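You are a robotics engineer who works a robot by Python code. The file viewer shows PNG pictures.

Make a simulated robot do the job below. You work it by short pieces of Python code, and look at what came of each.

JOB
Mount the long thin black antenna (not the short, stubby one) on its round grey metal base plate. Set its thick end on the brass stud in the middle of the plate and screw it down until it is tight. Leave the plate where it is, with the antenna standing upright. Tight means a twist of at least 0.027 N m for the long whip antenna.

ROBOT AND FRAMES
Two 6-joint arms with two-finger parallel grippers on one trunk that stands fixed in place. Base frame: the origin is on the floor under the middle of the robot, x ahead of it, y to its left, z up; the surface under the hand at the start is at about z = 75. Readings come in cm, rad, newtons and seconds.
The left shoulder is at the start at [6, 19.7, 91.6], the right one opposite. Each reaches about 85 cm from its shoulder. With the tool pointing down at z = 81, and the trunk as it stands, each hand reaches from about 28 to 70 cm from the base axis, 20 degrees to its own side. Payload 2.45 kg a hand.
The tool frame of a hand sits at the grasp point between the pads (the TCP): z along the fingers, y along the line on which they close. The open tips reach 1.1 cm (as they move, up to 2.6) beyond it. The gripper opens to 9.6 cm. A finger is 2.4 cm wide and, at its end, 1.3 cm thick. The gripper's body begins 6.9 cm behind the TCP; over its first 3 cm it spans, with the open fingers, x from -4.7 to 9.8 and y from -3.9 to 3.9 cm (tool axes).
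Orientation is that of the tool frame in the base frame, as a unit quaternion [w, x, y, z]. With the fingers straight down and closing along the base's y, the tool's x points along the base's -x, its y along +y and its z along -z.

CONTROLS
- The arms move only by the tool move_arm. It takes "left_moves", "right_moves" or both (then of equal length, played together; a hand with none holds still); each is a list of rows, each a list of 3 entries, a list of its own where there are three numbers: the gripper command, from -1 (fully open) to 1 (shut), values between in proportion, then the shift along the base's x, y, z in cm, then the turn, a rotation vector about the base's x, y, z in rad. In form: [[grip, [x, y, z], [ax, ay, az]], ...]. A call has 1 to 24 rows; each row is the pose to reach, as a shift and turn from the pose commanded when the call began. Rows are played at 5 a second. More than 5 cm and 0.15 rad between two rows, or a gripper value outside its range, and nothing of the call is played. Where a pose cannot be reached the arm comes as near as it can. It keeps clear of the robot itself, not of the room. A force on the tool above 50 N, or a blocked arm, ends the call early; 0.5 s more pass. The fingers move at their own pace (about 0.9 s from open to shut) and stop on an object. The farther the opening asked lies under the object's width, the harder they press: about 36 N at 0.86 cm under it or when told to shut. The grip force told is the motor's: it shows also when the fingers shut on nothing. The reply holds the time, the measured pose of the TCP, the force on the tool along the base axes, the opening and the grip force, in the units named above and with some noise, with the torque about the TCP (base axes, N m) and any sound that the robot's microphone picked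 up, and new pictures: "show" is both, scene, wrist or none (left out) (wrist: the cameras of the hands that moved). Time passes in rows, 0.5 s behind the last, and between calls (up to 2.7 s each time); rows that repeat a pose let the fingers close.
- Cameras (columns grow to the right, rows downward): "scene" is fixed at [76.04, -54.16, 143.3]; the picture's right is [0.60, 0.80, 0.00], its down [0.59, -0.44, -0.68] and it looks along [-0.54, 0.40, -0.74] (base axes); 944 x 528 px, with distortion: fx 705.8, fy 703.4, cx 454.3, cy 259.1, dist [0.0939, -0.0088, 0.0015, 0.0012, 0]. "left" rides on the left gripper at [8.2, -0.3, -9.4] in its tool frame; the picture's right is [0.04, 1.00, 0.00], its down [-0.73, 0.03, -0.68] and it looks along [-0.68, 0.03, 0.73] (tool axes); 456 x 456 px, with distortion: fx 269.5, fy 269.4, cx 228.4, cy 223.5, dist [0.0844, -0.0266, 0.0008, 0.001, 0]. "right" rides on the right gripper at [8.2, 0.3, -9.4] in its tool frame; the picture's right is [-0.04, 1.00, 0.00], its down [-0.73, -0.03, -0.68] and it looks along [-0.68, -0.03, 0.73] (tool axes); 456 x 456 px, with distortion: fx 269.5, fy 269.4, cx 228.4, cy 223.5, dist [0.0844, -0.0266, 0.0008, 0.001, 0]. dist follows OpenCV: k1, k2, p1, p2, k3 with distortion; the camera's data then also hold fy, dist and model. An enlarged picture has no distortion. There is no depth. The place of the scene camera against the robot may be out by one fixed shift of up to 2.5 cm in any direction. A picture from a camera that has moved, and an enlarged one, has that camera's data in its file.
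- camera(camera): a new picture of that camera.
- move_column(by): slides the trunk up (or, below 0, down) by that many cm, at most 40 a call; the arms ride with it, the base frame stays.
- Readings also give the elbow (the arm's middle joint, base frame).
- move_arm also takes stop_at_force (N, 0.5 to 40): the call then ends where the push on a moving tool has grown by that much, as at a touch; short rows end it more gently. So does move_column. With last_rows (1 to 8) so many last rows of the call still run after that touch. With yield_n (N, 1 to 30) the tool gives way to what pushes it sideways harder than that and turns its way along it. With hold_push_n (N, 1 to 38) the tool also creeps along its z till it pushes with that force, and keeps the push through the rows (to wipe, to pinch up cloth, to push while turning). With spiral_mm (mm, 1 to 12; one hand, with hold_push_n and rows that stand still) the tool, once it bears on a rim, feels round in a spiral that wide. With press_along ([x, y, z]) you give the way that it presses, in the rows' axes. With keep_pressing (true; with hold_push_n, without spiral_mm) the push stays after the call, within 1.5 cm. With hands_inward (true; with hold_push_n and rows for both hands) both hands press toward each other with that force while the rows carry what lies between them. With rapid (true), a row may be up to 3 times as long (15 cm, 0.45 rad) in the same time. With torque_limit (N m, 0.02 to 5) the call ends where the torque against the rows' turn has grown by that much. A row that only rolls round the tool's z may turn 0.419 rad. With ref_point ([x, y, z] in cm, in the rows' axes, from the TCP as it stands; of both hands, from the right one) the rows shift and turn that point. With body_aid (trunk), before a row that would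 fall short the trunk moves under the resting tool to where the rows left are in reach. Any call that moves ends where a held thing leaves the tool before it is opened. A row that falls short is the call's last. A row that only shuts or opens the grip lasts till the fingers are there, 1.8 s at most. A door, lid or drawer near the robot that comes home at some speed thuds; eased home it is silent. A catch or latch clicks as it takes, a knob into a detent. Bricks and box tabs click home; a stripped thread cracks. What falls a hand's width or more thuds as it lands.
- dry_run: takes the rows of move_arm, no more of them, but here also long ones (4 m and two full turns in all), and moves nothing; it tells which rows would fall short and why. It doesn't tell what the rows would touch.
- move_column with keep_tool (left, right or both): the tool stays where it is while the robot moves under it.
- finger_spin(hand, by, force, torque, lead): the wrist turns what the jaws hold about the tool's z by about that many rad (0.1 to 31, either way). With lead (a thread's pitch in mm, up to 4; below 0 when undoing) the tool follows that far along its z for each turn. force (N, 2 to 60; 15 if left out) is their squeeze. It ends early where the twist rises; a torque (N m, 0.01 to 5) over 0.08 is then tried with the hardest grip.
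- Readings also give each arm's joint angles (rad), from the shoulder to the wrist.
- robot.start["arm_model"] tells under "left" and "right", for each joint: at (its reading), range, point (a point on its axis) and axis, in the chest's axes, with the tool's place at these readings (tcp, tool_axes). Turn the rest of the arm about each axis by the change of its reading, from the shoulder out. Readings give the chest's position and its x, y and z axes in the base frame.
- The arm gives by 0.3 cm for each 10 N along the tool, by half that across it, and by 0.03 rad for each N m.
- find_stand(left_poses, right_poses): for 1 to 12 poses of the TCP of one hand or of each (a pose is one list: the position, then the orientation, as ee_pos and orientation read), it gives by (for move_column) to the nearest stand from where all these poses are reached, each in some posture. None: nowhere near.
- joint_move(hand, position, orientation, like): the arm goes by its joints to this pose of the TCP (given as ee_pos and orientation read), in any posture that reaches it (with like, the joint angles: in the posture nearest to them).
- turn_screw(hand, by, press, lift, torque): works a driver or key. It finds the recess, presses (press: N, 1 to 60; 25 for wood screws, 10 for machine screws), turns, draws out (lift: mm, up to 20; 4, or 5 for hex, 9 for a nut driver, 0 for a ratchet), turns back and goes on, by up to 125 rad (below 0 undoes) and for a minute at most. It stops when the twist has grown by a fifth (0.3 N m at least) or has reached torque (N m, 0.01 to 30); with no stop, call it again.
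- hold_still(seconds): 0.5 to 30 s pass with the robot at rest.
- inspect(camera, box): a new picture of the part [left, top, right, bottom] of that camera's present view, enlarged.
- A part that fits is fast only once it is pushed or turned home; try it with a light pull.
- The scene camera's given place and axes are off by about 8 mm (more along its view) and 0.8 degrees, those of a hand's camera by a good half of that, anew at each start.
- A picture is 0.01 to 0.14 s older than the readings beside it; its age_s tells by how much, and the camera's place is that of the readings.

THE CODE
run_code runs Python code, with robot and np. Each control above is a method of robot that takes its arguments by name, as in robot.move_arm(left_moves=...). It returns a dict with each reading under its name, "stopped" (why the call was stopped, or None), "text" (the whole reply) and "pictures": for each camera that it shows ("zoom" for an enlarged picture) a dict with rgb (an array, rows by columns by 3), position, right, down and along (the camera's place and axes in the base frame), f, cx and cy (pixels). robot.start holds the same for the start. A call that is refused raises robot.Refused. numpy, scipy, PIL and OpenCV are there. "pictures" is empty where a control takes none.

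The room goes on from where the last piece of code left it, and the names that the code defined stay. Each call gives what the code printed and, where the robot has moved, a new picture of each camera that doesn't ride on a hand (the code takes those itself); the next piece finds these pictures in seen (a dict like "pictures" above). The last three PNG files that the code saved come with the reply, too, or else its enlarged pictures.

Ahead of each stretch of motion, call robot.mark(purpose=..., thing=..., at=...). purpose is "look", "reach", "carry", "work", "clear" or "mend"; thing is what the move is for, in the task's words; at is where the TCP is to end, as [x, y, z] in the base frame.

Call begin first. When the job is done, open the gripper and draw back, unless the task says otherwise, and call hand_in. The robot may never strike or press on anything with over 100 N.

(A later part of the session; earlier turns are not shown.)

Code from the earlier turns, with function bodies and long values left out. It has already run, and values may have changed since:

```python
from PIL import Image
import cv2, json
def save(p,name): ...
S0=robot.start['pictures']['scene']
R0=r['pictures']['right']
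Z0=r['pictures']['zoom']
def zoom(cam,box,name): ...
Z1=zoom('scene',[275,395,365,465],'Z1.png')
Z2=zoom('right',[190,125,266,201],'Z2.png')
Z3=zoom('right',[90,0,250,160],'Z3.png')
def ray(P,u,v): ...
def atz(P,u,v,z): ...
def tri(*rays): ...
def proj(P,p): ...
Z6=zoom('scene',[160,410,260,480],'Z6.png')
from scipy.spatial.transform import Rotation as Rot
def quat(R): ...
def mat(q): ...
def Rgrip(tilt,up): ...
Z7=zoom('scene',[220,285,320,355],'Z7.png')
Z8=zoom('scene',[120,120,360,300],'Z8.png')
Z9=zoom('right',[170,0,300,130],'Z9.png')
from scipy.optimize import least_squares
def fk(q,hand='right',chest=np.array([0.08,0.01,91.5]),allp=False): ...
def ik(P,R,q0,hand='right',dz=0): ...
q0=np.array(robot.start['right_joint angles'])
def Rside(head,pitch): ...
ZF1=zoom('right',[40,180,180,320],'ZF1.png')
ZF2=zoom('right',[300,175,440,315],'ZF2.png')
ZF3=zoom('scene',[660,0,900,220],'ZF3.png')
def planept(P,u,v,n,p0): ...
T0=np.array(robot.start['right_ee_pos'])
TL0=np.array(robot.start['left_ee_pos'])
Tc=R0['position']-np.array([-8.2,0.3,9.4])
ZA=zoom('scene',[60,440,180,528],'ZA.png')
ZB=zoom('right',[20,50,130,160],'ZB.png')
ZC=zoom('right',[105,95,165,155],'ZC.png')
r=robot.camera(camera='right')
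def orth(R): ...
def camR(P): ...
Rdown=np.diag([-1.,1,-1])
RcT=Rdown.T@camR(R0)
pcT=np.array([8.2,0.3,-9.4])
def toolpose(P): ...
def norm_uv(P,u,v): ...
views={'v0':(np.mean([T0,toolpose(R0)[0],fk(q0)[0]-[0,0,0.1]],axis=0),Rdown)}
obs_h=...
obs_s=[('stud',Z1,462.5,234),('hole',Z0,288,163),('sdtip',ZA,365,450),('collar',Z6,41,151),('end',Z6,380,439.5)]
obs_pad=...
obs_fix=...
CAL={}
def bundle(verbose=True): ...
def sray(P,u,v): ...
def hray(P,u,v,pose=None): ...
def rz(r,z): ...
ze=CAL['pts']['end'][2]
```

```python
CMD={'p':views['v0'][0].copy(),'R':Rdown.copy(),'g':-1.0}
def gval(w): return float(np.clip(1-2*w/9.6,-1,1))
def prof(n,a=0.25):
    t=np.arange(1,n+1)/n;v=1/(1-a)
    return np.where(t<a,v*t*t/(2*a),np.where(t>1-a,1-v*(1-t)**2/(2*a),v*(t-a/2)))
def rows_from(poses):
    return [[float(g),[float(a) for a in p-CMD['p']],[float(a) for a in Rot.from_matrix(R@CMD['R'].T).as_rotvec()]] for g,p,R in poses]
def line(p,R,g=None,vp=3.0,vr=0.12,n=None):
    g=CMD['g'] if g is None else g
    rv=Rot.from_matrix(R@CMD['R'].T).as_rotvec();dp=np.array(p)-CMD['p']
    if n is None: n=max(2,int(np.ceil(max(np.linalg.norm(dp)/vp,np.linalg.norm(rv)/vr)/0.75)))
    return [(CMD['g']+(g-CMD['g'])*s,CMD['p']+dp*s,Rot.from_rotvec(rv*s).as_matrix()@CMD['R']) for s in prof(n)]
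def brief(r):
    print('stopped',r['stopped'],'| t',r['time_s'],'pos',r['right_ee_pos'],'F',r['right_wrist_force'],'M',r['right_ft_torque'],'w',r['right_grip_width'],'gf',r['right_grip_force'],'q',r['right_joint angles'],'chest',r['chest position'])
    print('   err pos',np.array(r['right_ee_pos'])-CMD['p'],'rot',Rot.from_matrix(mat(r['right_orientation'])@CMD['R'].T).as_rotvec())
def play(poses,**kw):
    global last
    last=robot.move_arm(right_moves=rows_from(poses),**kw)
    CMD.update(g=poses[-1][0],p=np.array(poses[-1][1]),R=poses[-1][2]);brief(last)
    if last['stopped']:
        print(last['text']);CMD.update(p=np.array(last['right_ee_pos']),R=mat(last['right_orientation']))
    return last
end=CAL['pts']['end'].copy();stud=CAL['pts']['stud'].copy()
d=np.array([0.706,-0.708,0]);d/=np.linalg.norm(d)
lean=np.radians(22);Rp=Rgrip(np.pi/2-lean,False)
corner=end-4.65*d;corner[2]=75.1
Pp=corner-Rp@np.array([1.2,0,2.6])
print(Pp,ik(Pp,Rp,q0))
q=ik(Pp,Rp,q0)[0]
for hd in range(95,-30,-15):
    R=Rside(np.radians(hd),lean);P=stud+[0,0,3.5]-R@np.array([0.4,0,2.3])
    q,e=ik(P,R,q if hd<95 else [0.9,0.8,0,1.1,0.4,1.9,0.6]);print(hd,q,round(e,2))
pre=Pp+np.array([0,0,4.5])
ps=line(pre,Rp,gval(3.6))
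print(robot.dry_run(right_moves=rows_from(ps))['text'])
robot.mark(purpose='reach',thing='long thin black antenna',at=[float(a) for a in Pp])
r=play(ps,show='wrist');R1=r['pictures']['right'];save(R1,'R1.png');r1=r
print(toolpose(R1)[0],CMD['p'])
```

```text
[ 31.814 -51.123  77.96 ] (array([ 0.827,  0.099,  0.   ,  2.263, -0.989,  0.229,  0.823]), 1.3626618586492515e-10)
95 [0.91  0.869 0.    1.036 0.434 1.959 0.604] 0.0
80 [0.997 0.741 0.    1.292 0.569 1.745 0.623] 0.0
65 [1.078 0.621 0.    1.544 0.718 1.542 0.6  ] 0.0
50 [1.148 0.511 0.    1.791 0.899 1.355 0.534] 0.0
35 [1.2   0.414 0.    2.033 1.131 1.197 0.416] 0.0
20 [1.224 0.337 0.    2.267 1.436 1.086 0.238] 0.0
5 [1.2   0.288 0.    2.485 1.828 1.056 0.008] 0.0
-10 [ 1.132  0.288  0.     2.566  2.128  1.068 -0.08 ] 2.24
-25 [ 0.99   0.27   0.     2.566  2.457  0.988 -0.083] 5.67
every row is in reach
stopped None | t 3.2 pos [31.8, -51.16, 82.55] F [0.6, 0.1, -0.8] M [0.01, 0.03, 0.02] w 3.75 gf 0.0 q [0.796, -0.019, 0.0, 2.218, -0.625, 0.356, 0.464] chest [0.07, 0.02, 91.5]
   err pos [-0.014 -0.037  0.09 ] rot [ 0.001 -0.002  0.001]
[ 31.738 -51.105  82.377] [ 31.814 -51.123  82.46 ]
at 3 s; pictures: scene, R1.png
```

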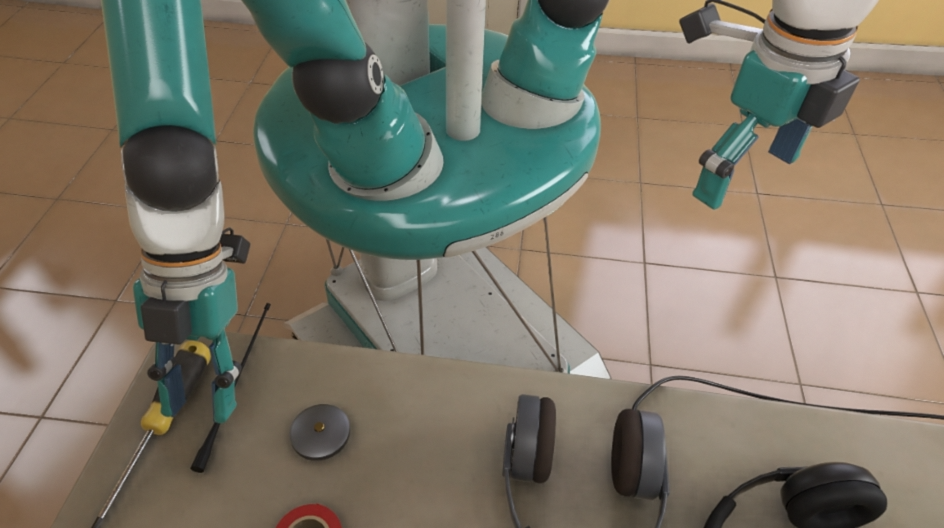

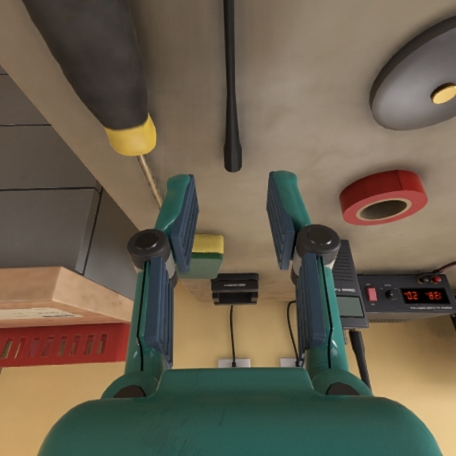

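```python
ZD=zoom('right',[396,60,456,120],'ZD.png')
ZE=zoom('right',[130,110,300,280],'ZE.png')
ZG=zoom('scene',[140,360,270,440],'ZG.png')
```

```text
ZD.png {'position': array([ 24.04, -43.04,  87.98]), 'right': array([0.731, 0.682, 0.019]), 'down': array([ 0.277, -0.323,  0.905]), 'along': array([ 0.623, -0.656, -0.425]), 'f': 2123.9, 'cx': -1255.9, 'cy': 1233.8, 'age_s': 0.021} (456, 456, 3)
ZE.png {'position': array([ 24.04, -43.04,  87.98]), 'right': array([0.731, 0.682, 0.019]), 'down': array([ 0.277, -0.323,  0.905]), 'along': array([ 0.623, -0.656, -0.425]), 'f': 729.2, 'cx': 263.5, 'cy': 303.4, 'age_s': 0.021} (456, 456, 3)
ZG.png {'position': array([ 76.04, -54.16, 143.3 ]), 'right': array([0.596, 0.803, 0.   ]), 'down': array([ 0.593, -0.44 , -0.675]), 'along': array([-0.542,  0.402, -0.738]), 'f': 4610.5, 'cx': 2075.0, 'cy': -647.7, 'age_s': 0.05} (523, 944, 3)
at 3 s; pictures: ZD.png, ZE.png, ZG.png
```

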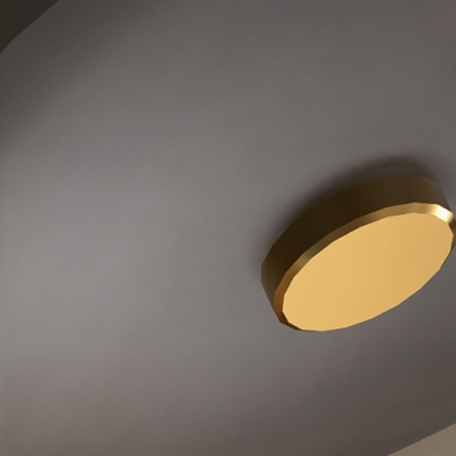

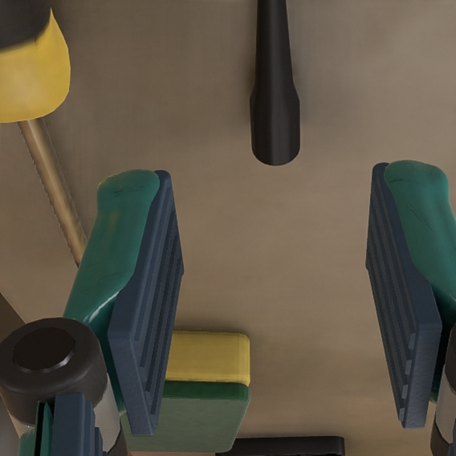

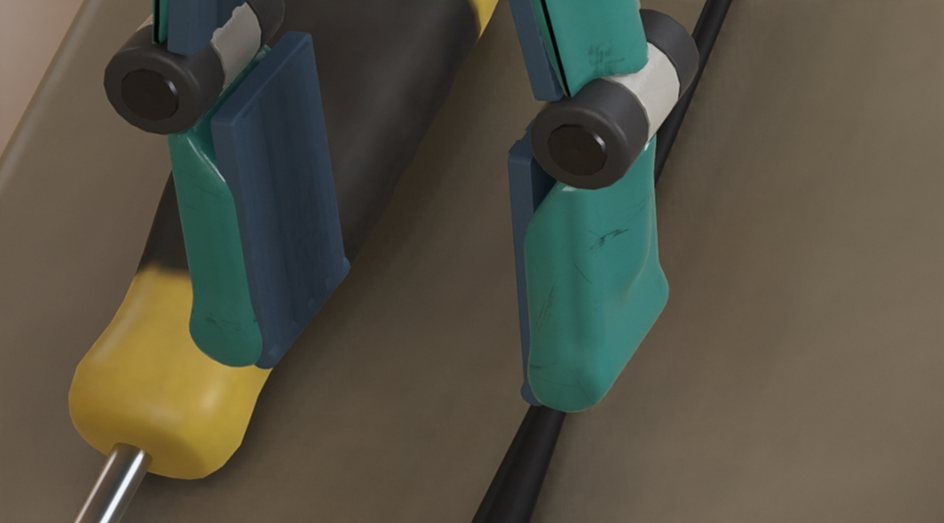

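```python
def bestpose(r,P=None):
    ch=np.array(r['chest position']);pf,Rf=fk(r['right_joint angles'],chest=ch)
    ps=[np.array(r['right_ee_pos']),CMD['p']];Rs=[mat(r['right_orientation']),CMD['R']]
    if P is not None: a,b=toolpose(P);ps.append(a);Rs.append(b)
    print('fk',pf,'others',ps)
    return np.mean(ps,axis=0),orth(np.mean(Rs,axis=0))
views['v1']=bestpose(r1,R1)
obs_h+=[('v1','stud',ZD,369,272),('v1','end',ZE,275.5,147)]
def tray(P,u,v): return hray(P,u,v,(np.zeros(3),np.eye(3)))
def ry(r,y): return r[0]+r[1]*(y-r[0][1])/r[1][1]
bundle()
for uv,s in (((170,173),-1),((184,270),-1),((373,166),1),((366,265),1)):
    print(ry(tray(ZE,*uv),s*1.84))
T,R=CAL['V']['v1']
for uv,s in (((270,367),-1),((350,266),-1),((522,398),1)):
    o,dd=sray(ZG,*uv);print(ry((R.T@(o-T),R.T@dd),s*1.84))
ze=CAL['pts']['end'][2]
print(rz(hray(R1,228.5,0,CAL['V']['v1']),ze-0.2),rz(hray(ZE,272,0,CAL['V']['v1']),ze-0.1))
```

```text
fk [ 31.62  -51.14   82.717] others [array([ 31.8 , -51.16,  82.55]), array([ 31.814, -51.123,  82.46 ]), array([ 31.738, -51.105,  82.377])]
cost 18.195269095610083 x [-0.758  0.655 -2.32   0.002 -0.005  0.001  0.147 -0.168  0.346  0.
  0.006  0.    -0.018  0.041 -0.072 -0.081]
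res [-0.8  0.1 -0.8 -0.1 -0.4 -0.   1.4  0.1  0.1 -0.   0.5 -0.4 -0.6  0.3
  0.  -0.   1.  -0.1  0.5  0.1 -1.9 -0.2  0.7  0.1 -0.4 -0.4 -0.8 -0.9
  1.3 -0.4  0.7  1.3  1.4  0.   1.5 -1.  -1.8 -0.4 -1.2  1.5 -0.5  0.3
 -0.5  0.1  0.4 -0.5 -0.   0.4 -0.1 -0.2]
collar [ 28.926 -56.485  76.43 ] [0.087 0.117 0.157]
end [ 35.102 -54.394  75.526] [0.093 0.104 0.129]
hole [ 23.315 -49.372  77.975] [0.08  0.094 0.191]
sdtip [ 34.253 -63.029  75.611] [0.102 0.14  0.145]
stud [ 38.476 -42.956  76.303] [0.1   0.071 0.124]
[ 1.295 -1.84   2.255]
[-0.959 -1.84   2.23 ]
[1.175 1.84  2.451]
[-1.151  1.84   2.446]
[-1.624 -1.84   2.234]
[ 0.856 -1.84   2.255]
[-1.29   1.84   2.452]
[ 28.21  -47.415  75.326] [ 31.743 -50.954  75.426]
at 3 s; pictures: none, as the robot has not moved
```

```python
end=CAL['pts']['end'].copy();stud=CAL['pts']['stud'].copy()
corner=end-4.65*np.array([0.7005,-0.7137,0]);corner[2]=74.98
Pp=corner-Rp@np.array([1.2,0,2.6]);print(Pp)
ps=line(Pp,Rp,vp=1.2)
ps+=[(1.0,Pp,Rp)]
r=play(ps,show='wrist');R2=r['pictures']['right'];save(R2,'R2.png');r2=r
ZH=zoom('right',[160,130,310,280],'ZH.png')
ZI=zoom('scene',[150,400,280,480],'ZI.png')
```

```text
[ 31.942 -51.173  77.84 ]
stopped None | t 5.5 pos [31.76, -51.15, 77.87] F [-0.3, -0.9, 1.8] M [-0.05, 0.02, -0.02] w 1.29 gf 34.9 q [0.827, 0.096, 0.0, 2.26, -0.974, 0.229, 0.806] chest [0.07, 0.01, 91.5]
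   err pos [-0.182  0.023  0.03 ] rot [-0.    -0.001  0.001]
ZH.png {'position': array([ 24.24, -43.15,  83.54]), 'right': array([0.733, 0.68 , 0.017]), 'down': array([ 0.277, -0.322,  0.905]), 'along': array([ 0.622, -0.658, -0.424]), 'f': 824.9, 'cx': 208.4, 'cy': 283.6, 'age_s': 0.023} (456, 456, 3)
ZI.png {'position': array([ 76.04, -54.16, 143.3 ]), 'right': array([0.596, 0.803, 0.   ]), 'down': array([ 0.593, -0.44 , -0.675]), 'along': array([-0.542,  0.402, -0.738]), 'f': 4624.6, 'cx': 2013.2, 'cy': -907.4, 'age_s': 0.02} (523, 944, 3)
at 6 s; pictures: scene, R2.png, ZH.png, ZI.png
```

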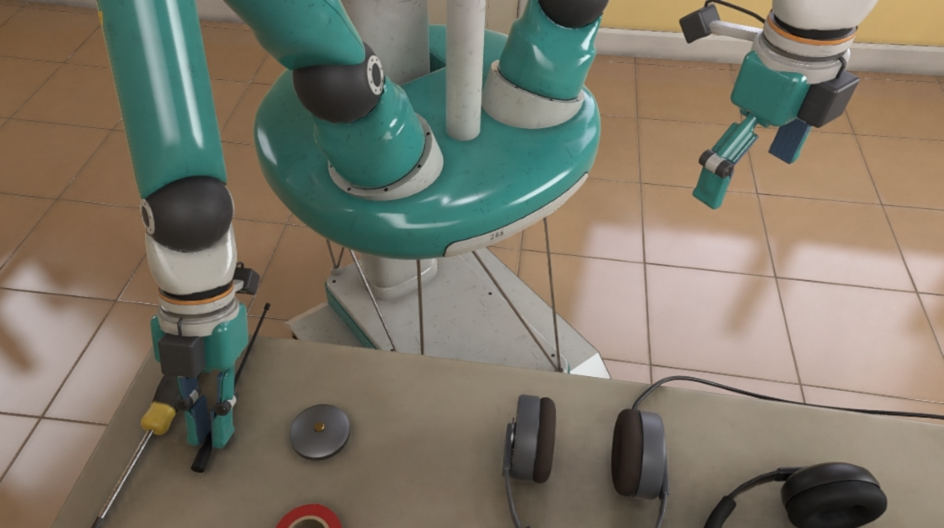

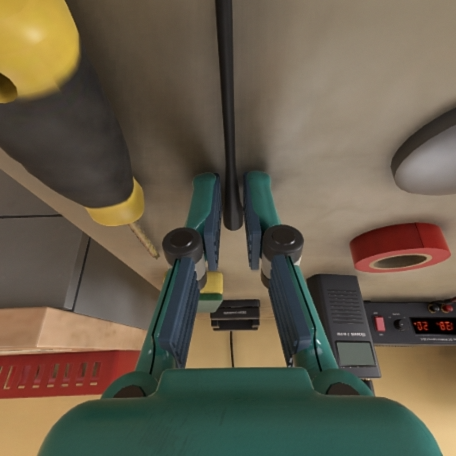

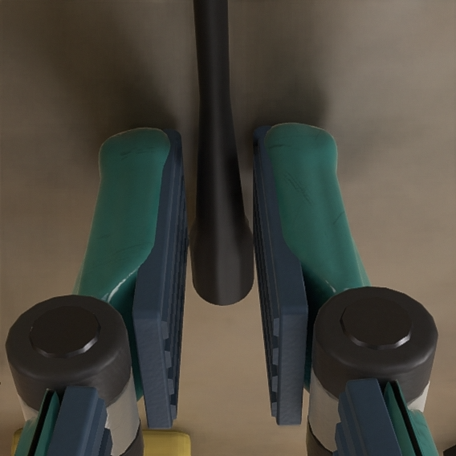

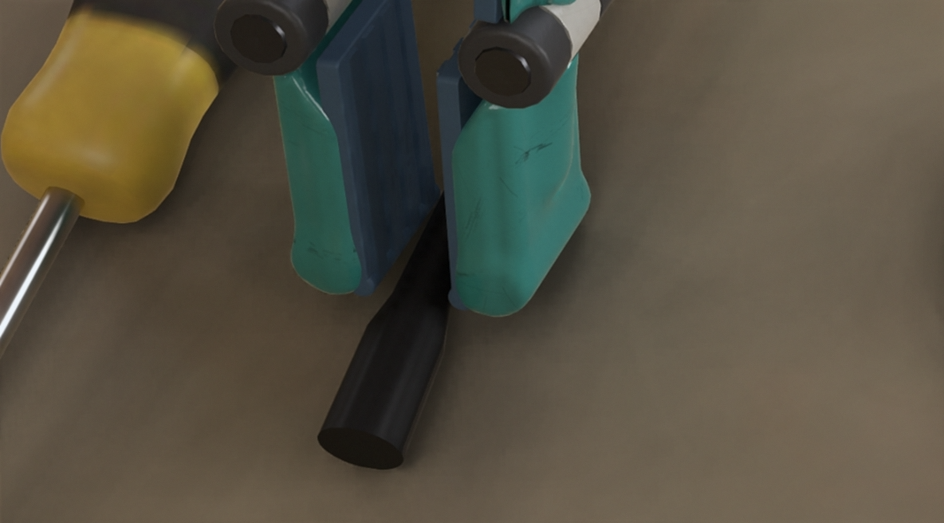

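```python
views['v2']=bestpose(r2,R2)
obs_h+=[('v2','end2',ZH,223,278)]
obs_s+=[('end2',ZI,360.5,448.5)]
bundle()
T,R=CAL['V']['v2']
print('end in tool',R.T@(CAL['pts']['end2']-T))
for uv,s in (((180,132),-1),((189,243),-1),((254,129),1),((253,240),1)):
    rr=tray(ZH,*uv);print('pad',rz(rr,2.55))
for uv,s in (((373,292),-1),((449,297),1),((443,193),-1)):
    o,dd=sray(ZI,*uv);print('pad s',rz((R.T@(o-T),R.T@dd),2.55))
ze=CAL['pts']['end2'][2]
for P,uv in ((R2,(224,0)),(ZH,(211,0)),(ZH,(216,120)),(ZH,(191,250)),(ZH,(253,250))):
    p=rz(hray(P,*uv,(T,R)),ze-0.05);print(p,R.T@(p-T))
print(np.linalg.norm(rz(sray(ZI,318,438),ze)-rz(sray(ZI,403,459),ze)))
ZJ=zoom('right',[200,165,270,235],'ZJ.png')
```

```text
fk [ 31.872 -51.208  78.118] others [array([ 31.76, -51.15,  77.87]), array([ 31.942, -51.173,  77.84 ]), array([ 31.913, -51.242,  77.942])]
cost 18.210192803702743 x [-0.755  0.65  -2.323  0.002 -0.005  0.001  0.147 -0.167  0.346  0.
  0.006  0.    -0.018  0.041 -0.07  -0.081]
res [-0.8  0.1 -0.8 -0.1 -0.4 -0.   1.4  0.1  0.1 -0.1  0.5 -0.4 -0.6  0.3
  0.1 -0.   0.  -0.   1.  -0.1  0.5  0.1 -1.9 -0.2  0.7  0.1 -0.1 -0.
 -0.4 -0.4 -0.8 -0.9  1.3 -0.4  0.7  1.3  1.4  0.   1.5 -1.  -1.8 -0.3
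 -1.2  1.5 -0.5  0.4 -0.5  0.1  0.5 -0.5 -0.   0.3 -0.1 -0.2]
collar [ 28.922 -56.486  76.434] [0.083 0.117 0.156]
end [ 35.097 -54.395  75.527] [0.089 0.104 0.128]
end2 [ 35.067 -54.412  75.502] [0.105 0.105 0.107]
hole [ 23.312 -49.372  77.979] [0.077 0.094 0.189]
sdtip [ 34.248 -63.03   75.614] [0.097 0.139 0.144]
stud [ 38.472 -42.958  76.304] [0.096 0.07  0.124]
end in tool [-3.311 -0.023  3.914]
pad [ 1.141 -0.621  2.55 ]
pad [-1.205 -0.604  2.55 ]
pad [1.15  0.585 2.55 ]
pad [-1.18   0.561  2.55 ]
pad s [-1.462 -0.564  2.55 ]
pad s [-1.336  0.596  2.55 ]
pad s [ 0.923 -0.541  2.55 ]
[ 26.633 -45.933  75.452] [ 7.789 -0.002 -0.54 ]
[ 29.51  -48.828  75.452] [ 4.007 -0.011  0.996]
[ 31.25  -50.581  75.452] [ 1.719 -0.018  1.925]
[ 33.78  -53.989  75.452] [-2.172 -0.635  3.504]
[ 34.709 -53.177  75.452] [-2.247  0.597  3.536]
1.4017171072488495
ZJ.png {'position': array([ 24.24, -43.15,  83.54]), 'right': array([0.733, 0.68 , 0.017]), 'down': array([ 0.277, -0.322,  0.905]), 'along': array([ 0.622, -0.658, -0.424]), 'f': 1759.6, 'cx': 185.2, 'cy': 380.8, 'age_s': 0.023} (456, 456, 3)
at 6 s; pictures: ZJ.png
```

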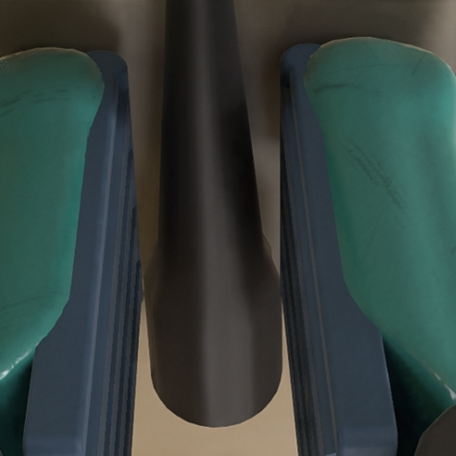

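```python
eT=np.array([-3.31,-0.02,3.91])   # thick end in tool frame
HD0=np.radians(90)
Rs0=Rside(HD0,lean)
Plift=Pp+np.array([0,0,3.0])
Pov=stud+np.array([0,0,1.0])-Rs0@eT
def carry_path(P0,Ra,P1,Rb,n,h=6.0):
    rv=Rot.from_matrix(Rb@Ra.T).as_rotvec();out=[]
    c1=P0+[0,0,h];c2=P1+[0,0,h]
    for s in prof(n,0.18):
        p=(1-s)**3*P0+3*s*(1-s)**2*c1+3*s*s*(1-s)*c2+s**3*P1
        out.append((1.0,p,Rot.from_rotvec(rv*s).as_matrix()@Ra))
    print('angle',np.linalg.norm(rv));return out
path=carry_path(Plift,Rp,Pov,Rs0,24,5.0)
q=np.array(r2['right_joint angles'])
aT=np.array([np.cos(lean),0,-np.sin(lean)])
for g,p,R in path:
    q,e=ik(p,R,q);print(q,round(e,2),'end',p+R@eT,'tip',p+R@(eT+21*aT),'box',round((p+R@np.array([-5,0,-6.9]))[2],1),'cam',round((p+R@np.array([9.8,0,-8]))[2],1))
robot.mark(purpose='carry',thing='long thin black antenna',at=[float(a) for a in Pov])
r=play(line(Plift,Rp,vp=1.2),show='wrist');R3=r['pictures']['right'];save(R3,'R3.png');r3=r
ZK=zoom('right',[160,130,310,280],'ZK.png')
ZL=zoom('scene',[130,270,330,480],'ZL.png')
print(robot.dry_run(right_moves=rows_from(path))['text'])
```

```text
angle 1.71726636853992
[ 0.801  0.031  0.     2.223 -0.703  0.321  0.55 ] 0.0 end [ 35.11  -54.387  78.503] tip [ 20.336 -39.465  78.686] box 89.2 cam 84.8
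[ 0.801  0.032  0.     2.197 -0.607  0.361  0.469] 0.0 end [ 35.059 -54.347  78.644] tip [ 20.452 -39.278  79.378] box 89.4 cam 85.4
[ 0.8    0.037  0.     2.153 -0.49   0.43   0.377] 0.0 end [ 34.997 -54.25   78.865] tip [ 20.685 -38.971  80.522] box 89.7 cam 86.3
[ 0.799  0.048  0.     2.092 -0.378  0.528  0.302] 0.0 end [ 34.957 -54.051  79.147] tip [ 21.091 -38.558  82.099] box 90.0 cam 87.5
[ 0.797  0.069  0.     2.018 -0.286  0.647  0.257] 0.0 end [ 34.976 -53.717  79.448] tip [ 21.705 -38.085  83.976] box 90.4 cam 89.0
[ 0.796  0.096  0.     1.943 -0.218  0.763  0.239] 0.0 end [ 35.063 -53.287  79.704] tip [ 22.445 -37.652  85.815] box 90.6 cam 90.4
[ 0.796  0.128  0.     1.868 -0.163  0.873  0.237] 0.0 end [ 35.209 -52.775  79.913] tip [ 23.291 -37.277  87.579] box 90.7 cam 91.6
[ 0.797  0.164  0.     1.796 -0.116  0.979  0.244] 0.0 end [ 35.406 -52.191  80.076] tip [ 24.228 -36.969  89.259] box 90.6 cam 92.8
[ 0.798  0.203  0.     1.725 -0.073  1.079  0.258] 0.0 end [ 35.644 -51.547  80.191] tip [ 25.244 -36.736  90.843] box 90.5 cam 93.8
[ 0.801  0.245  0.     1.656 -0.031  1.173  0.277] 0.0 end [ 35.915 -50.853  80.26 ] tip [ 26.322 -36.587  92.32 ] box 90.3 cam 94.7
[0.805 0.288 0.    1.591 0.009 1.263 0.3  ] 0.0 end [ 36.21  -50.122  80.283] tip [ 27.447 -36.528  93.678] box 89.9 cam 95.5
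[0.81  0.334 0.    1.528 0.05  1.347 0.325] 0.0 end [ 36.52  -49.363  80.259] tip [ 28.605 -36.567  94.908] box 89.4 cam 96.1
[0.816 0.38  0.    1.469 0.091 1.426 0.353] 0.0 end [ 36.837 -48.59   80.187] tip [ 29.781 -36.709  96.   ] box 88.9 cam 96.6
[0.824 0.427 0.    1.413 0.133 1.499 0.382] 0.0 end [ 37.15  -47.813  80.067] tip [ 30.958 -36.958  96.944] box 88.2 cam 96.9
[0.833 0.474 0.    1.362 0.176 1.567 0.413] 0.0 end [ 37.452 -47.045  79.898] tip [ 32.121 -37.318  97.73 ] box 87.4 cam 97.1
[0.843 0.522 0.    1.314 0.22  1.631 0.445] 0.0 end [ 37.733 -46.297  79.679] tip [ 33.255 -37.793  98.351] box 86.5 cam 97.1
[0.855 0.57  0.    1.271 0.265 1.689 0.478] 0.0 end [ 37.984 -45.581  79.408] tip [ 34.344 -38.385  98.798] box 85.6 cam 97.0
[0.868 0.618 0.    1.231 0.311 1.742 0.511] 0.0 end [ 38.196 -44.909  79.084] tip [ 35.372 -39.096  99.065] box 84.5 cam 96.7
[0.883 0.665 0.    1.196 0.357 1.792 0.544] 0.0 end [ 38.36  -44.294  78.704] tip [ 36.324 -39.928  99.144] box 83.4 cam 96.2
[0.899 0.713 0.    1.164 0.403 1.837 0.577] 0.0 end [ 38.465 -43.752  78.272] tip [ 37.174 -40.87   99.034] box 82.2 cam 95.6
[0.914 0.752 0.    1.141 0.44  1.871 0.603] 0.0 end [ 38.502 -43.366  77.875] tip [ 37.795 -41.731  98.799] box 81.2 cam 94.9
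[0.925 0.781 0.    1.124 0.467 1.895 0.622] 0.0 end [ 38.498 -43.126  77.566] tip [ 38.191 -42.396  98.551] box 80.4 cam 94.4
[0.932 0.798 0.    1.115 0.482 1.909 0.633] 0.0 end [ 38.484 -42.997  77.37 ] tip [ 38.408 -42.814  98.369] box 79.9 cam 94.0
[0.934 0.803 0.    1.112 0.488 1.913 0.636] 0.0 end [ 38.476 -42.956  77.303] tip [ 38.476 -42.956  98.303] box 79.8 cam 93.9
stopped None | t 6.7 pos [31.85, -51.31, 80.83] F [-0.8, 0.4, 0.2] M [-0.01, 0.0, -0.01] w 1.23 gf 36.4 q [0.805, 0.023, 0.0, 2.234, -0.721, 0.305, 0.559] chest [0.08, 0.02, 91.5]
   err pos [-0.092 -0.137 -0.01 ] rot [-0.001 -0.002  0.   ]
ZK.png {'position': array([ 24.26, -43.04,  86.52]), 'right': array([0.732, 0.681, 0.018]), 'down': array([ 0.277, -0.321,  0.906]), 'along': array([ 0.623, -0.658, -0.423]), 'f': 824.9, 'cx': 208.4, 'cy': 283.6, 'age_s': 0.045} (456, 456, 3)
ZL.png {'position': array([ 76.04, -54.16, 143.3 ]), 'right': array([0.596, 0.803, 0.   ]), 'down': array([ 0.593, -0.44 , -0.675]), 'along': array([-0.542,  0.402, -0.738]), 'f': 1771.8, 'cx': 1026.3, 'cy': -26.5, 'age_s': 0.041} (523, 944, 3)
every row is in reach
at 7 s; pictures: scene, R3.png, ZK.png, ZL.png
```

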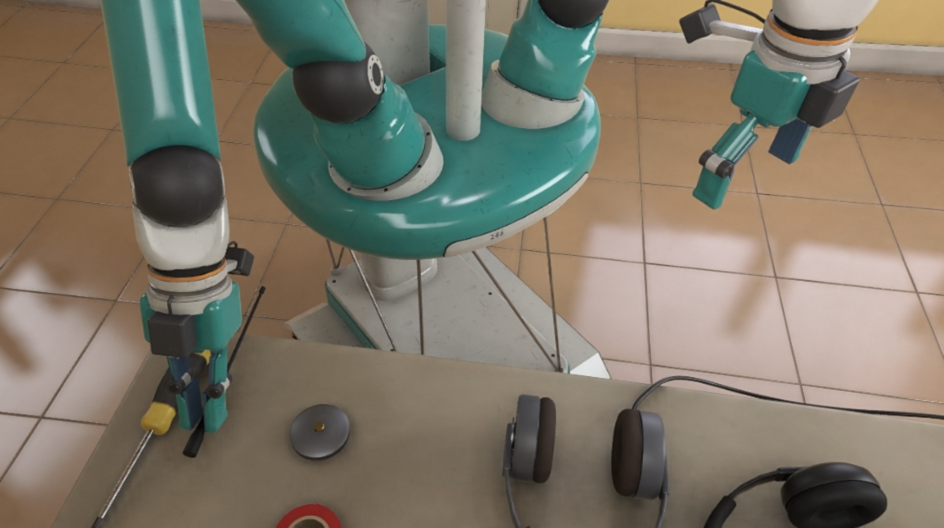

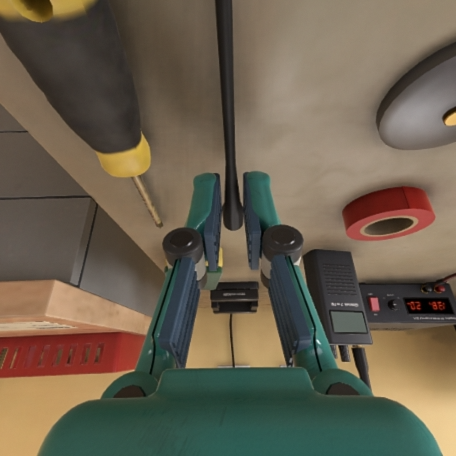

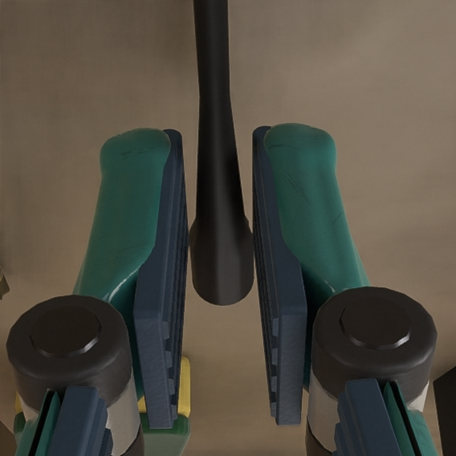

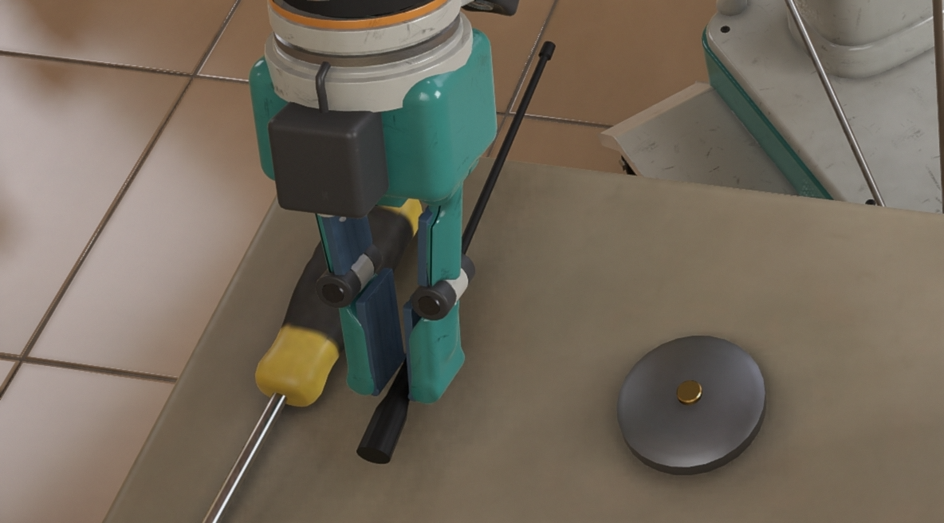

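```python
views['v3']=bestpose(r3,R3)
ZM=zoom('scene',[215,260,315,330],'ZM.png')
r=play(path,show='wrist');R4=r['pictures']['right'];save(R4,'R4.png');r4=r
ZN=zoom('scene',[265,385,365,455],'ZN.png')
```

```text
fk [ 31.857 -51.154  81.038] others [array([ 31.85, -51.31,  80.83]), array([ 31.942, -51.173,  80.84 ]), array([ 31.951, -51.124,  80.935])]
ZM.png {'position': array([ 76.04, -54.16, 143.3 ]), 'right': array([0.596, 0.803, 0.   ]), 'down': array([ 0.593, -0.44 , -0.675]), 'along': array([-0.542,  0.402, -0.738]), 'f': 5276.0, 'cx': 1876.6, 'cy': -6.2, 'age_s': 0.041} (523, 944, 3)
stopped None | t 11.8 pos [38.54, -45.38, 81.9] F [-0.1, -0.5, 0.2] M [-0.02, 0.02, 0.04] w 1.23 gf 35.7 q [0.935, 0.794, 0.0, 1.122, 0.489, 1.911, 0.634] chest [0.09, 0.01, 91.5]
   err pos [ 0.044 -0.038  0.063] rot [ 0.001 -0.001 -0.001]
ZN.png {'position': array([ 76.04, -54.16, 143.3 ]), 'right': array([0.596, 0.803, 0.   ]), 'down': array([ 0.593, -0.44 , -0.675]), 'along': array([-0.542,  0.402, -0.738]), 'f': 5300.7, 'cx': 1508.8, 'cy': -939.1, 'age_s': 0.046} (523, 944, 3)
at 12 s; pictures: scene, ZM.png, R4.png, ZN.png
```

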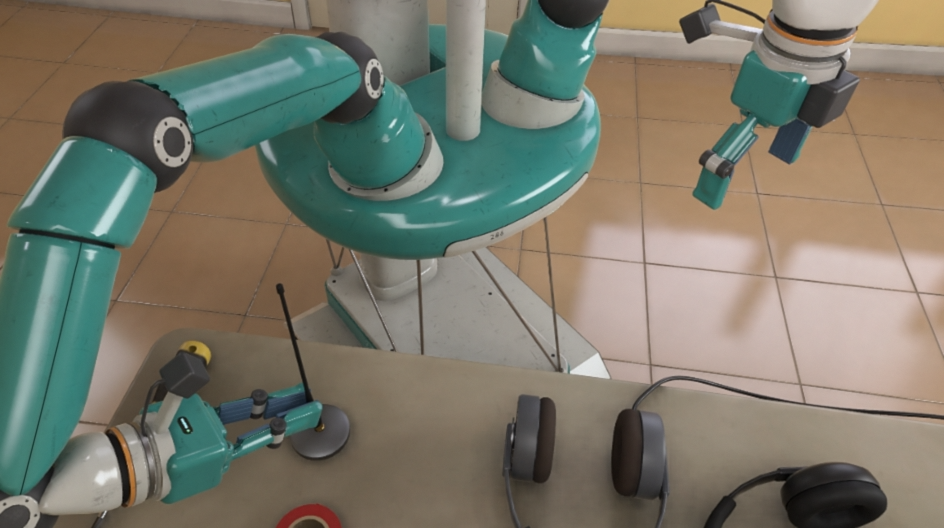

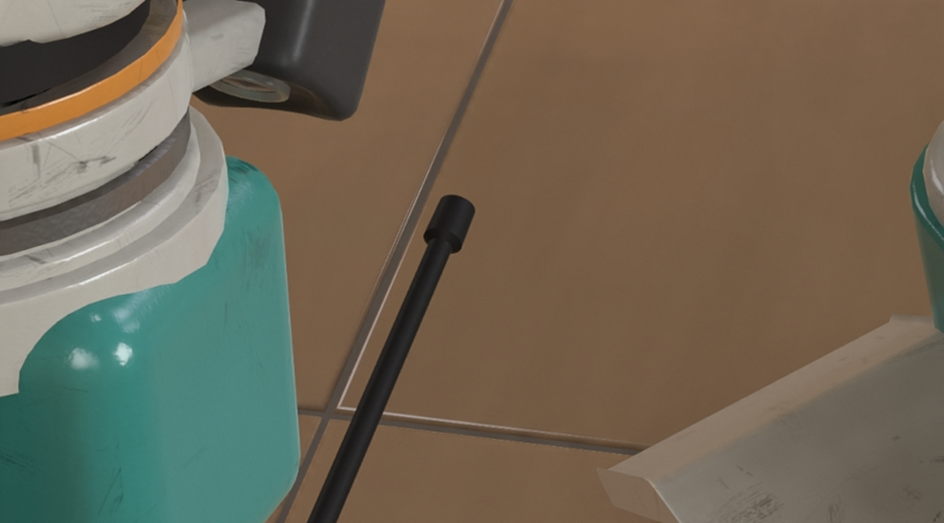

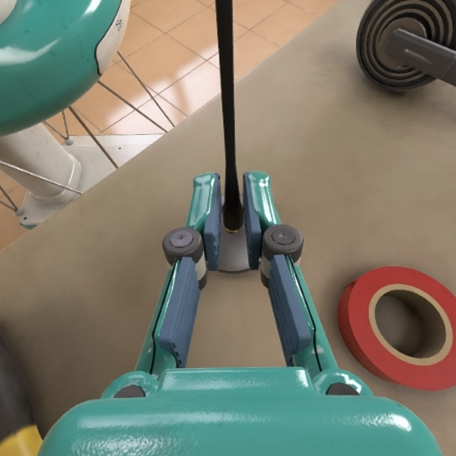

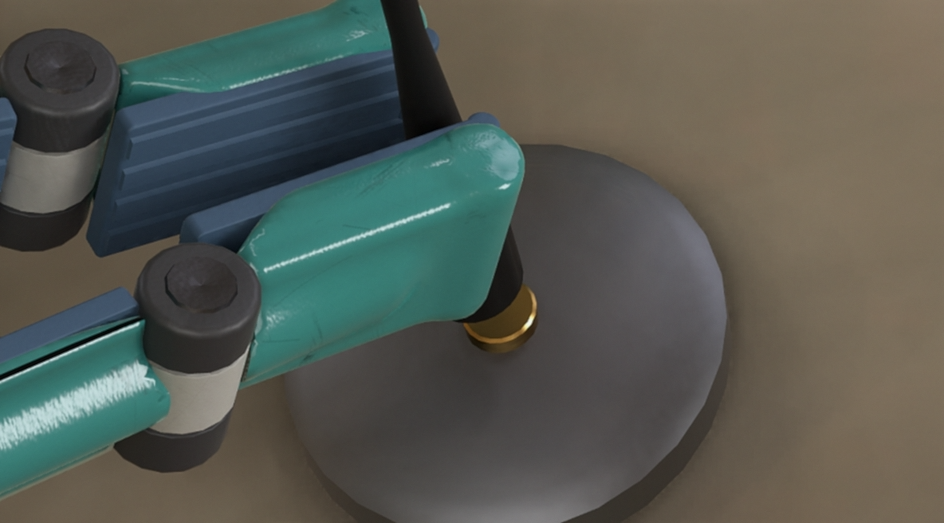

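```python
views['v4']=bestpose(r4,R4)
ZO=zoom('right',[203,190,263,250],'ZO.png')
ZP=zoom('scene',[235,260,335,330],'ZP.png')
def sproj(P,p):
    c=CAL['Rs'].T@(np.array(p)-CAL['ps']);return np.array([P['cx']+P['f']*c[0]/c[2],P['cy']+P['f']*c[1]/c[2]])
def hproj(P,p,pose):
    c=CAL['Rh'].T@(pose[1].T@(np.array(p)-pose[0])-CAL['ph']);return np.array([P['cx']+P['f']*c[0]/c[2],P['cy']+P['f']*c[1]/c[2]])
def circ(c,r): return [np.array(c)+r*np.array([np.cos(a),np.sin(a),0]) for a in np.linspace(0,2*np.pi,40)]
def crop(P,box,k,pts=(),name='c.png',gain=1.0):
    im=cv2.resize(np.clip(P['rgb'][box[1]:box[3],box[0]:box[2]]*gain,0,255).astype(np.uint8),None,fx=k,fy=k,interpolation=cv2.INTER_CUBIC)
    for pp,col in pts:
        for u,v in pp: cv2.circle(im,(int(round((u-box[0]+.5)*k-.5)),int(round((v-box[1]+.5)*k-.5))),1,col,-1)
    Image.fromarray(im).save(name)
T,R=views['v4'];e4=T+R@eT;print(e4,stud)
crop(ZN,[400,190,600,380],4,[([sproj(ZN,p) for p in circ(e4,0.66)],(0,255,0)),([sproj(ZN,p) for p in circ(stud,0.45)],(255,0,0))],'c1.png',1.5)
crop(ZO,[0,0,456,456],2,[([hproj(ZO,p,(T,R)) for p in circ(e4,0.66)],(0,255,0)),([hproj(ZO,p,(T,R)) for p in circ(stud,0.45)],(255,0,0))],'c2.png',1.5)
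```

```text
fk [ 38.409 -45.302  82.09 ] others [array([ 38.54, -45.38,  81.9 ]), array([ 38.496, -45.342,  81.837]), array([ 38.465, -45.253,  81.847])]
ZO.png {'position': array([ 38.74, -50.88,  92.98]), 'right': array([ 0.999, -0.018, -0.035]), 'down': array([-0.031, -0.904, -0.426]), 'along': array([-0.025,  0.427, -0.904]), 'f': 2048.6, 'cx': 193.1, 'cy': 254.6, 'age_s': 0.049} (456, 456, 3)
ZP.png {'position': array([ 76.04, -54.16, 143.3 ]), 'right': array([0.596, 0.803, 0.   ]), 'down': array([ 0.593, -0.44 , -0.675]), 'along': array([-0.542,  0.402, -0.738]), 'f': 5269.9, 'cx': 1728.4, 'cy': -6.2, 'age_s': 0.046} (523, 944, 3)
[ 38.486 -42.941  77.327] [ 38.476 -42.956  76.303]
at 12 s; pictures: ZP.png, c1.png, c2.png
```

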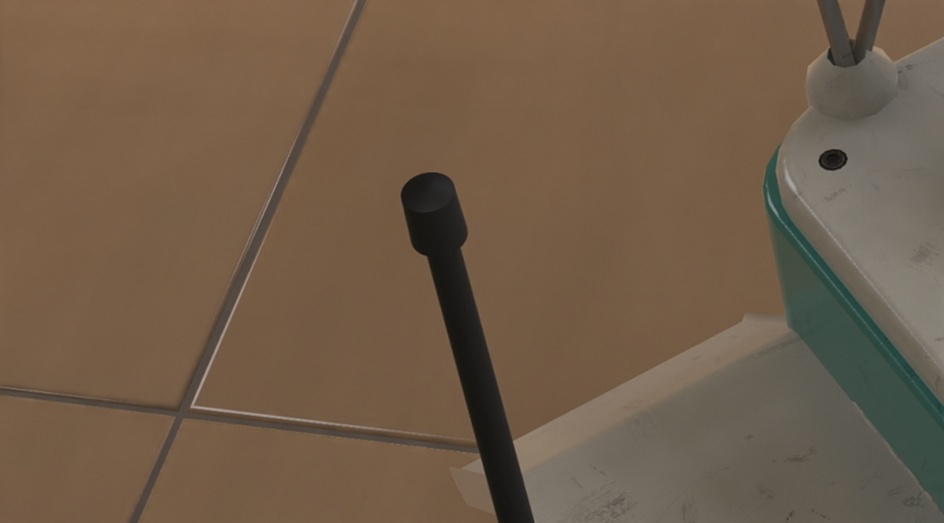

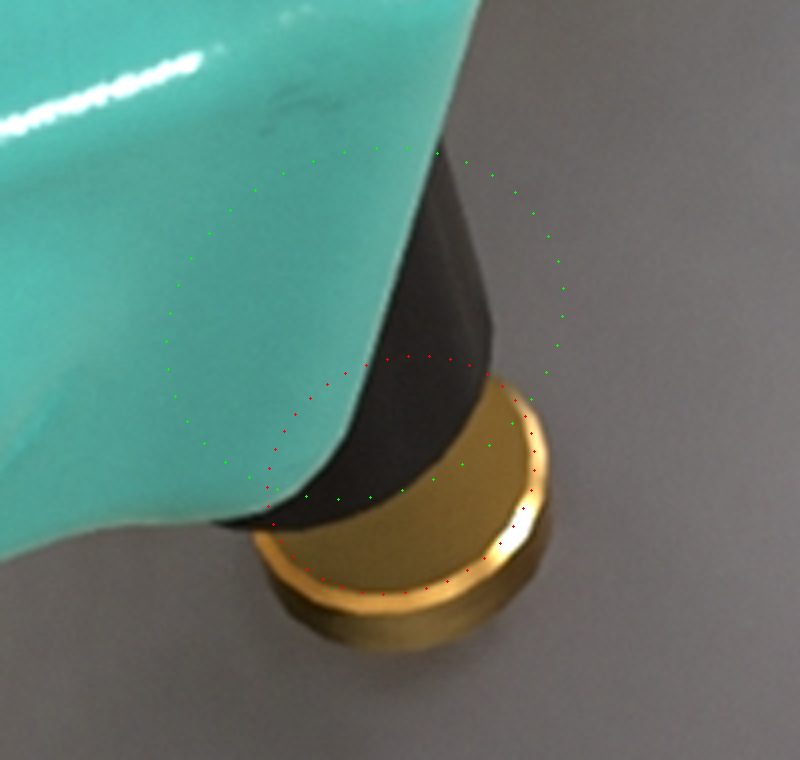

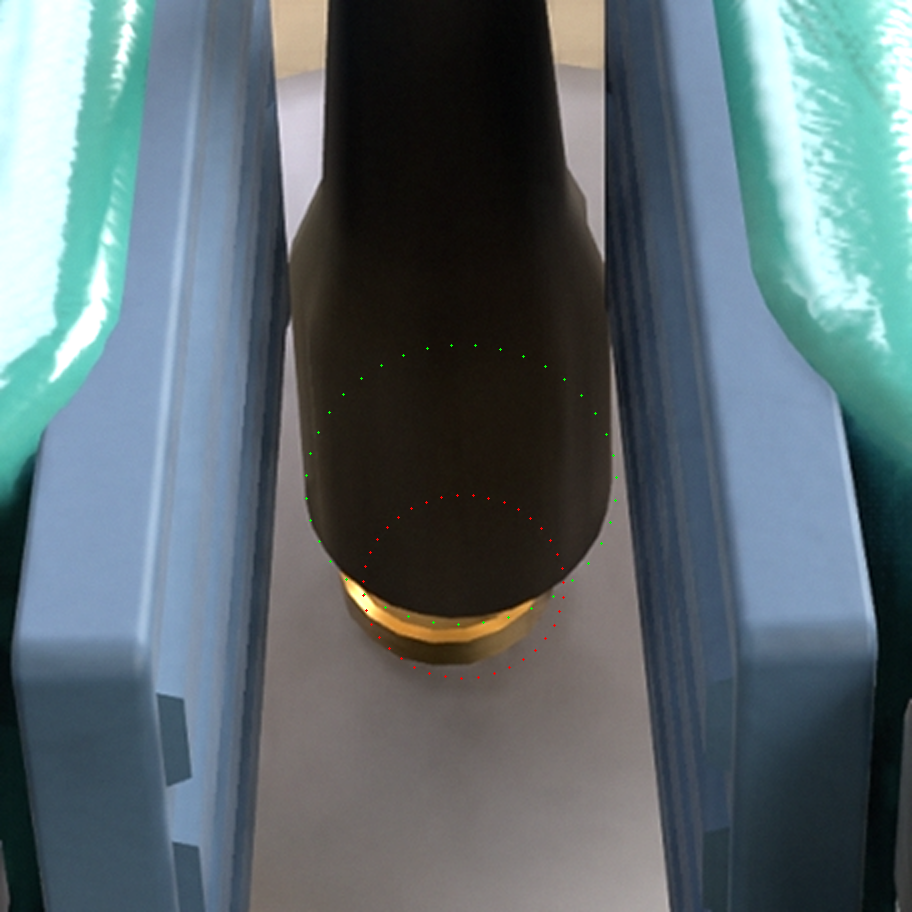

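```python
def unc(pts,box,k): return [((u+.5)/k-.5+box[0],(v+.5)/k-.5+box[1]) for u,v in pts]
def fitc(rays,z,r=None):
    P=np.array([rz(a,z)[:2] for a in rays])
    if r is None:
        A=np.c_[2*P,np.ones(len(P))];s=np.linalg.lstsq(A,(P**2).sum(1),rcond=None)[0];return np.r_[s[:2],z],np.sqrt(s[2]+s[:2]@s[:2])
    c0=fitc(rays,z)[0][:2]
    s=least_squares(lambda c:np.linalg.norm(P-c,axis=1)-r,c0);return np.r_[s.x,z],s.cost
es=[sray(ZN,*p) for p in unc([(493,335),(490,368),(478,407),(440,462),(385,503),(330,524),(270,531),(220,524)],[400,190],4)]
eh=[hray(ZO,*p,(T,R)) for p in unc([(312,520),(345,575),(395,605),(457,618),(520,604),(580,560),(608,503)],[0,0],2)]
sh=[hray(ZO,*p,(T,R)) for p in unc([(345,585),(365,615),(400,634),(440,641),(490,634),(527,607)],[0,0],2)]
ss=[sray(ZN,*p) for p in unc([(255,535),(290,583),(350,610),(410,613),(480,588),(530,532),(549,460),(535,405)],[400,190],4)]
print('end scene',fitc(es,77.3),'end hand',fitc(eh,77.3));print('stud hand',fitc(sh,76.25),'stud scene',fitc(ss,76.25))
ce_s=fitc(es,77.3,0.655)[0];ce_h=fitc(eh,77.3,0.655)[0];cs_h=fitc(sh,76.25,0.495)[0]+[0,0,0.05]
print(ce_s,ce_h,cs_h)
# hand pose correction c and height h so that all agree
def f(x):
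    e=x[:3];c=x[3:6]
    return np.r_[(sproj(ZN,e)-sproj(ZN,ce_s))/2,(hproj(ZO,e,(T+c,R))-hproj(ZO,ce_h,(T,R)))/2,(hproj(ZO,stud,(T+c,R))-hproj(ZO,cs_h,(T,R)))/2,c/0.3,(e-c-e4)/0.15]
s=least_squares(f,np.r_[e4,0,0,0]);print(s.x,s.fun,'offset',s.x[:3]-stud)
e4m=s.x[:3];c4=s.x[3:6]
# tip in tool frame from two scene views
def tool_ray(r,T,R): return R.T@(r[0]-T),R.T@r[1]
T3,Rr3=views['v3']
ra=tool_ray(sray(ZM,458,204),T3,Rr3);rb=tool_ray(sray(ZP,428,193),T+c4,R)
ea=tool_ray(sray(ZL,374,455),T3,Rr3);eb=tool_ray((CAL['ps'],(ce_s-CAL['ps'])/np.linalg.norm(ce_s-CAL['ps'])),T+c4,R)
tT,er=tri(ra,rb);eT2,er2=tri(ea,eb);print('tip',tT,er,'end',eT2,er2,'len',np.linalg.norm(tT-eT2))
ax=R@(tT-eT2);print('axis',ax/np.linalg.norm(ax))
t0=ry(rb,0.0);print('tip in plane',t0,R@t0+T+c4,(R@t0+T+c4-e4m))
```

```text
end scene (array([ 38.465, -43.179,  77.3  ]), np.float64(0.641118780109553)) end hand (array([ 38.473, -42.91 ,  77.3  ]), np.float64(0.6491969716145009))
stud hand (array([ 38.395, -42.715,  76.25 ]), np.float64(0.495367453666054)) stud scene (array([ 38.465, -42.961,  76.25 ]), np.float64(0.5062616435208344))
[ 38.448 -43.181  77.3  ] [ 38.472 -42.903  77.3  ] [ 38.395 -42.715  76.3  ]
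[ 38.55  -43.213  77.462   0.079  -0.275   0.083] [-0.038  0.347 -0.14  -0.148  0.179  0.22   0.265 -0.915  0.276 -0.104
  0.018  0.347] offset [ 0.074 -0.256  1.158]
tip [16.167 -0.163 -3.809] [0.007600747995834606, 0.007600747995840278] end [-3.196 -0.01   3.856] [0.00903853796906482, 0.009038537969061407] len 20.826368896402908
axis [-0.008  0.007  1.   ]
tip in plane [16.319  0.    -3.913] [ 38.571 -43.109  98.54 ] [ 0.021  0.104 21.078]
at 12 s; pictures: none, as the robot has not moved
```

```python
eT=np.array([-3.26,-0.015,3.88])
E=CMD['p']+CMD['R']@eT+np.array([-0.075,0.24,-0.75])
Rs1=Rot.from_rotvec([0.005,0.002,0]).as_matrix()@CMD['R']
robot.mark(purpose='carry',thing='long thin black antenna',at=[float(a) for a in E-Rs1@eT-[0,0,0.5]])
r=play(line(E-Rs1@eT,Rs1,n=4),show='wrist');R5=r['pictures']['right'];r5=r
ZN2=zoom('scene',[265,385,365,455],'ZN2.png');ZO2=zoom('right',[203,190,263,250],'ZO2.png')
crop(ZN2,[400,210,600,400],4,[([sproj(ZN2,p) for p in circ(stud+[0,0,0.35],0.65)],(0,255,0)),([sproj(ZN2,p) for p in circ(stud,0.45)],(255,0,0))],'c1.png',1.5)
```

```text
stopped None | t 13.1 pos [38.4, -45.29, 81.17] F [0.2, -0.4, -0.4] M [-0.02, -0.02, 0.02] w 1.23 gf 35.6 q [0.935, 0.81, 0.0, 1.121, 0.487, 1.904, 0.632] chest [0.1, 0.0, 91.5]
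   err pos [-0.03  -0.166  0.095] rot [-0.001  0.003  0.   ]
ZN2.png {'position': array([ 76.04, -54.16, 143.3 ]), 'right': array([0.596, 0.803, 0.   ]), 'down': array([ 0.593, -0.44 , -0.675]), 'along': array([-0.542,  0.402, -0.738]), 'f': 5300.7, 'cx': 1508.8, 'cy': -939.1, 'age_s': 0.034} (523, 944, 3)
ZO2.png {'position': array([ 38.88, -50.85,  92.26]), 'right': array([ 0.999, -0.015, -0.043]), 'down': array([-0.033, -0.902, -0.431]), 'along': array([-0.032,  0.432, -0.901]), 'f': 2048.6, 'cx': 193.1, 'cy': 254.6, 'age_s': 0.038} (456, 456, 3)
at 13 s; pictures: scene, ZN2.png, ZO2.png, c1.png
```

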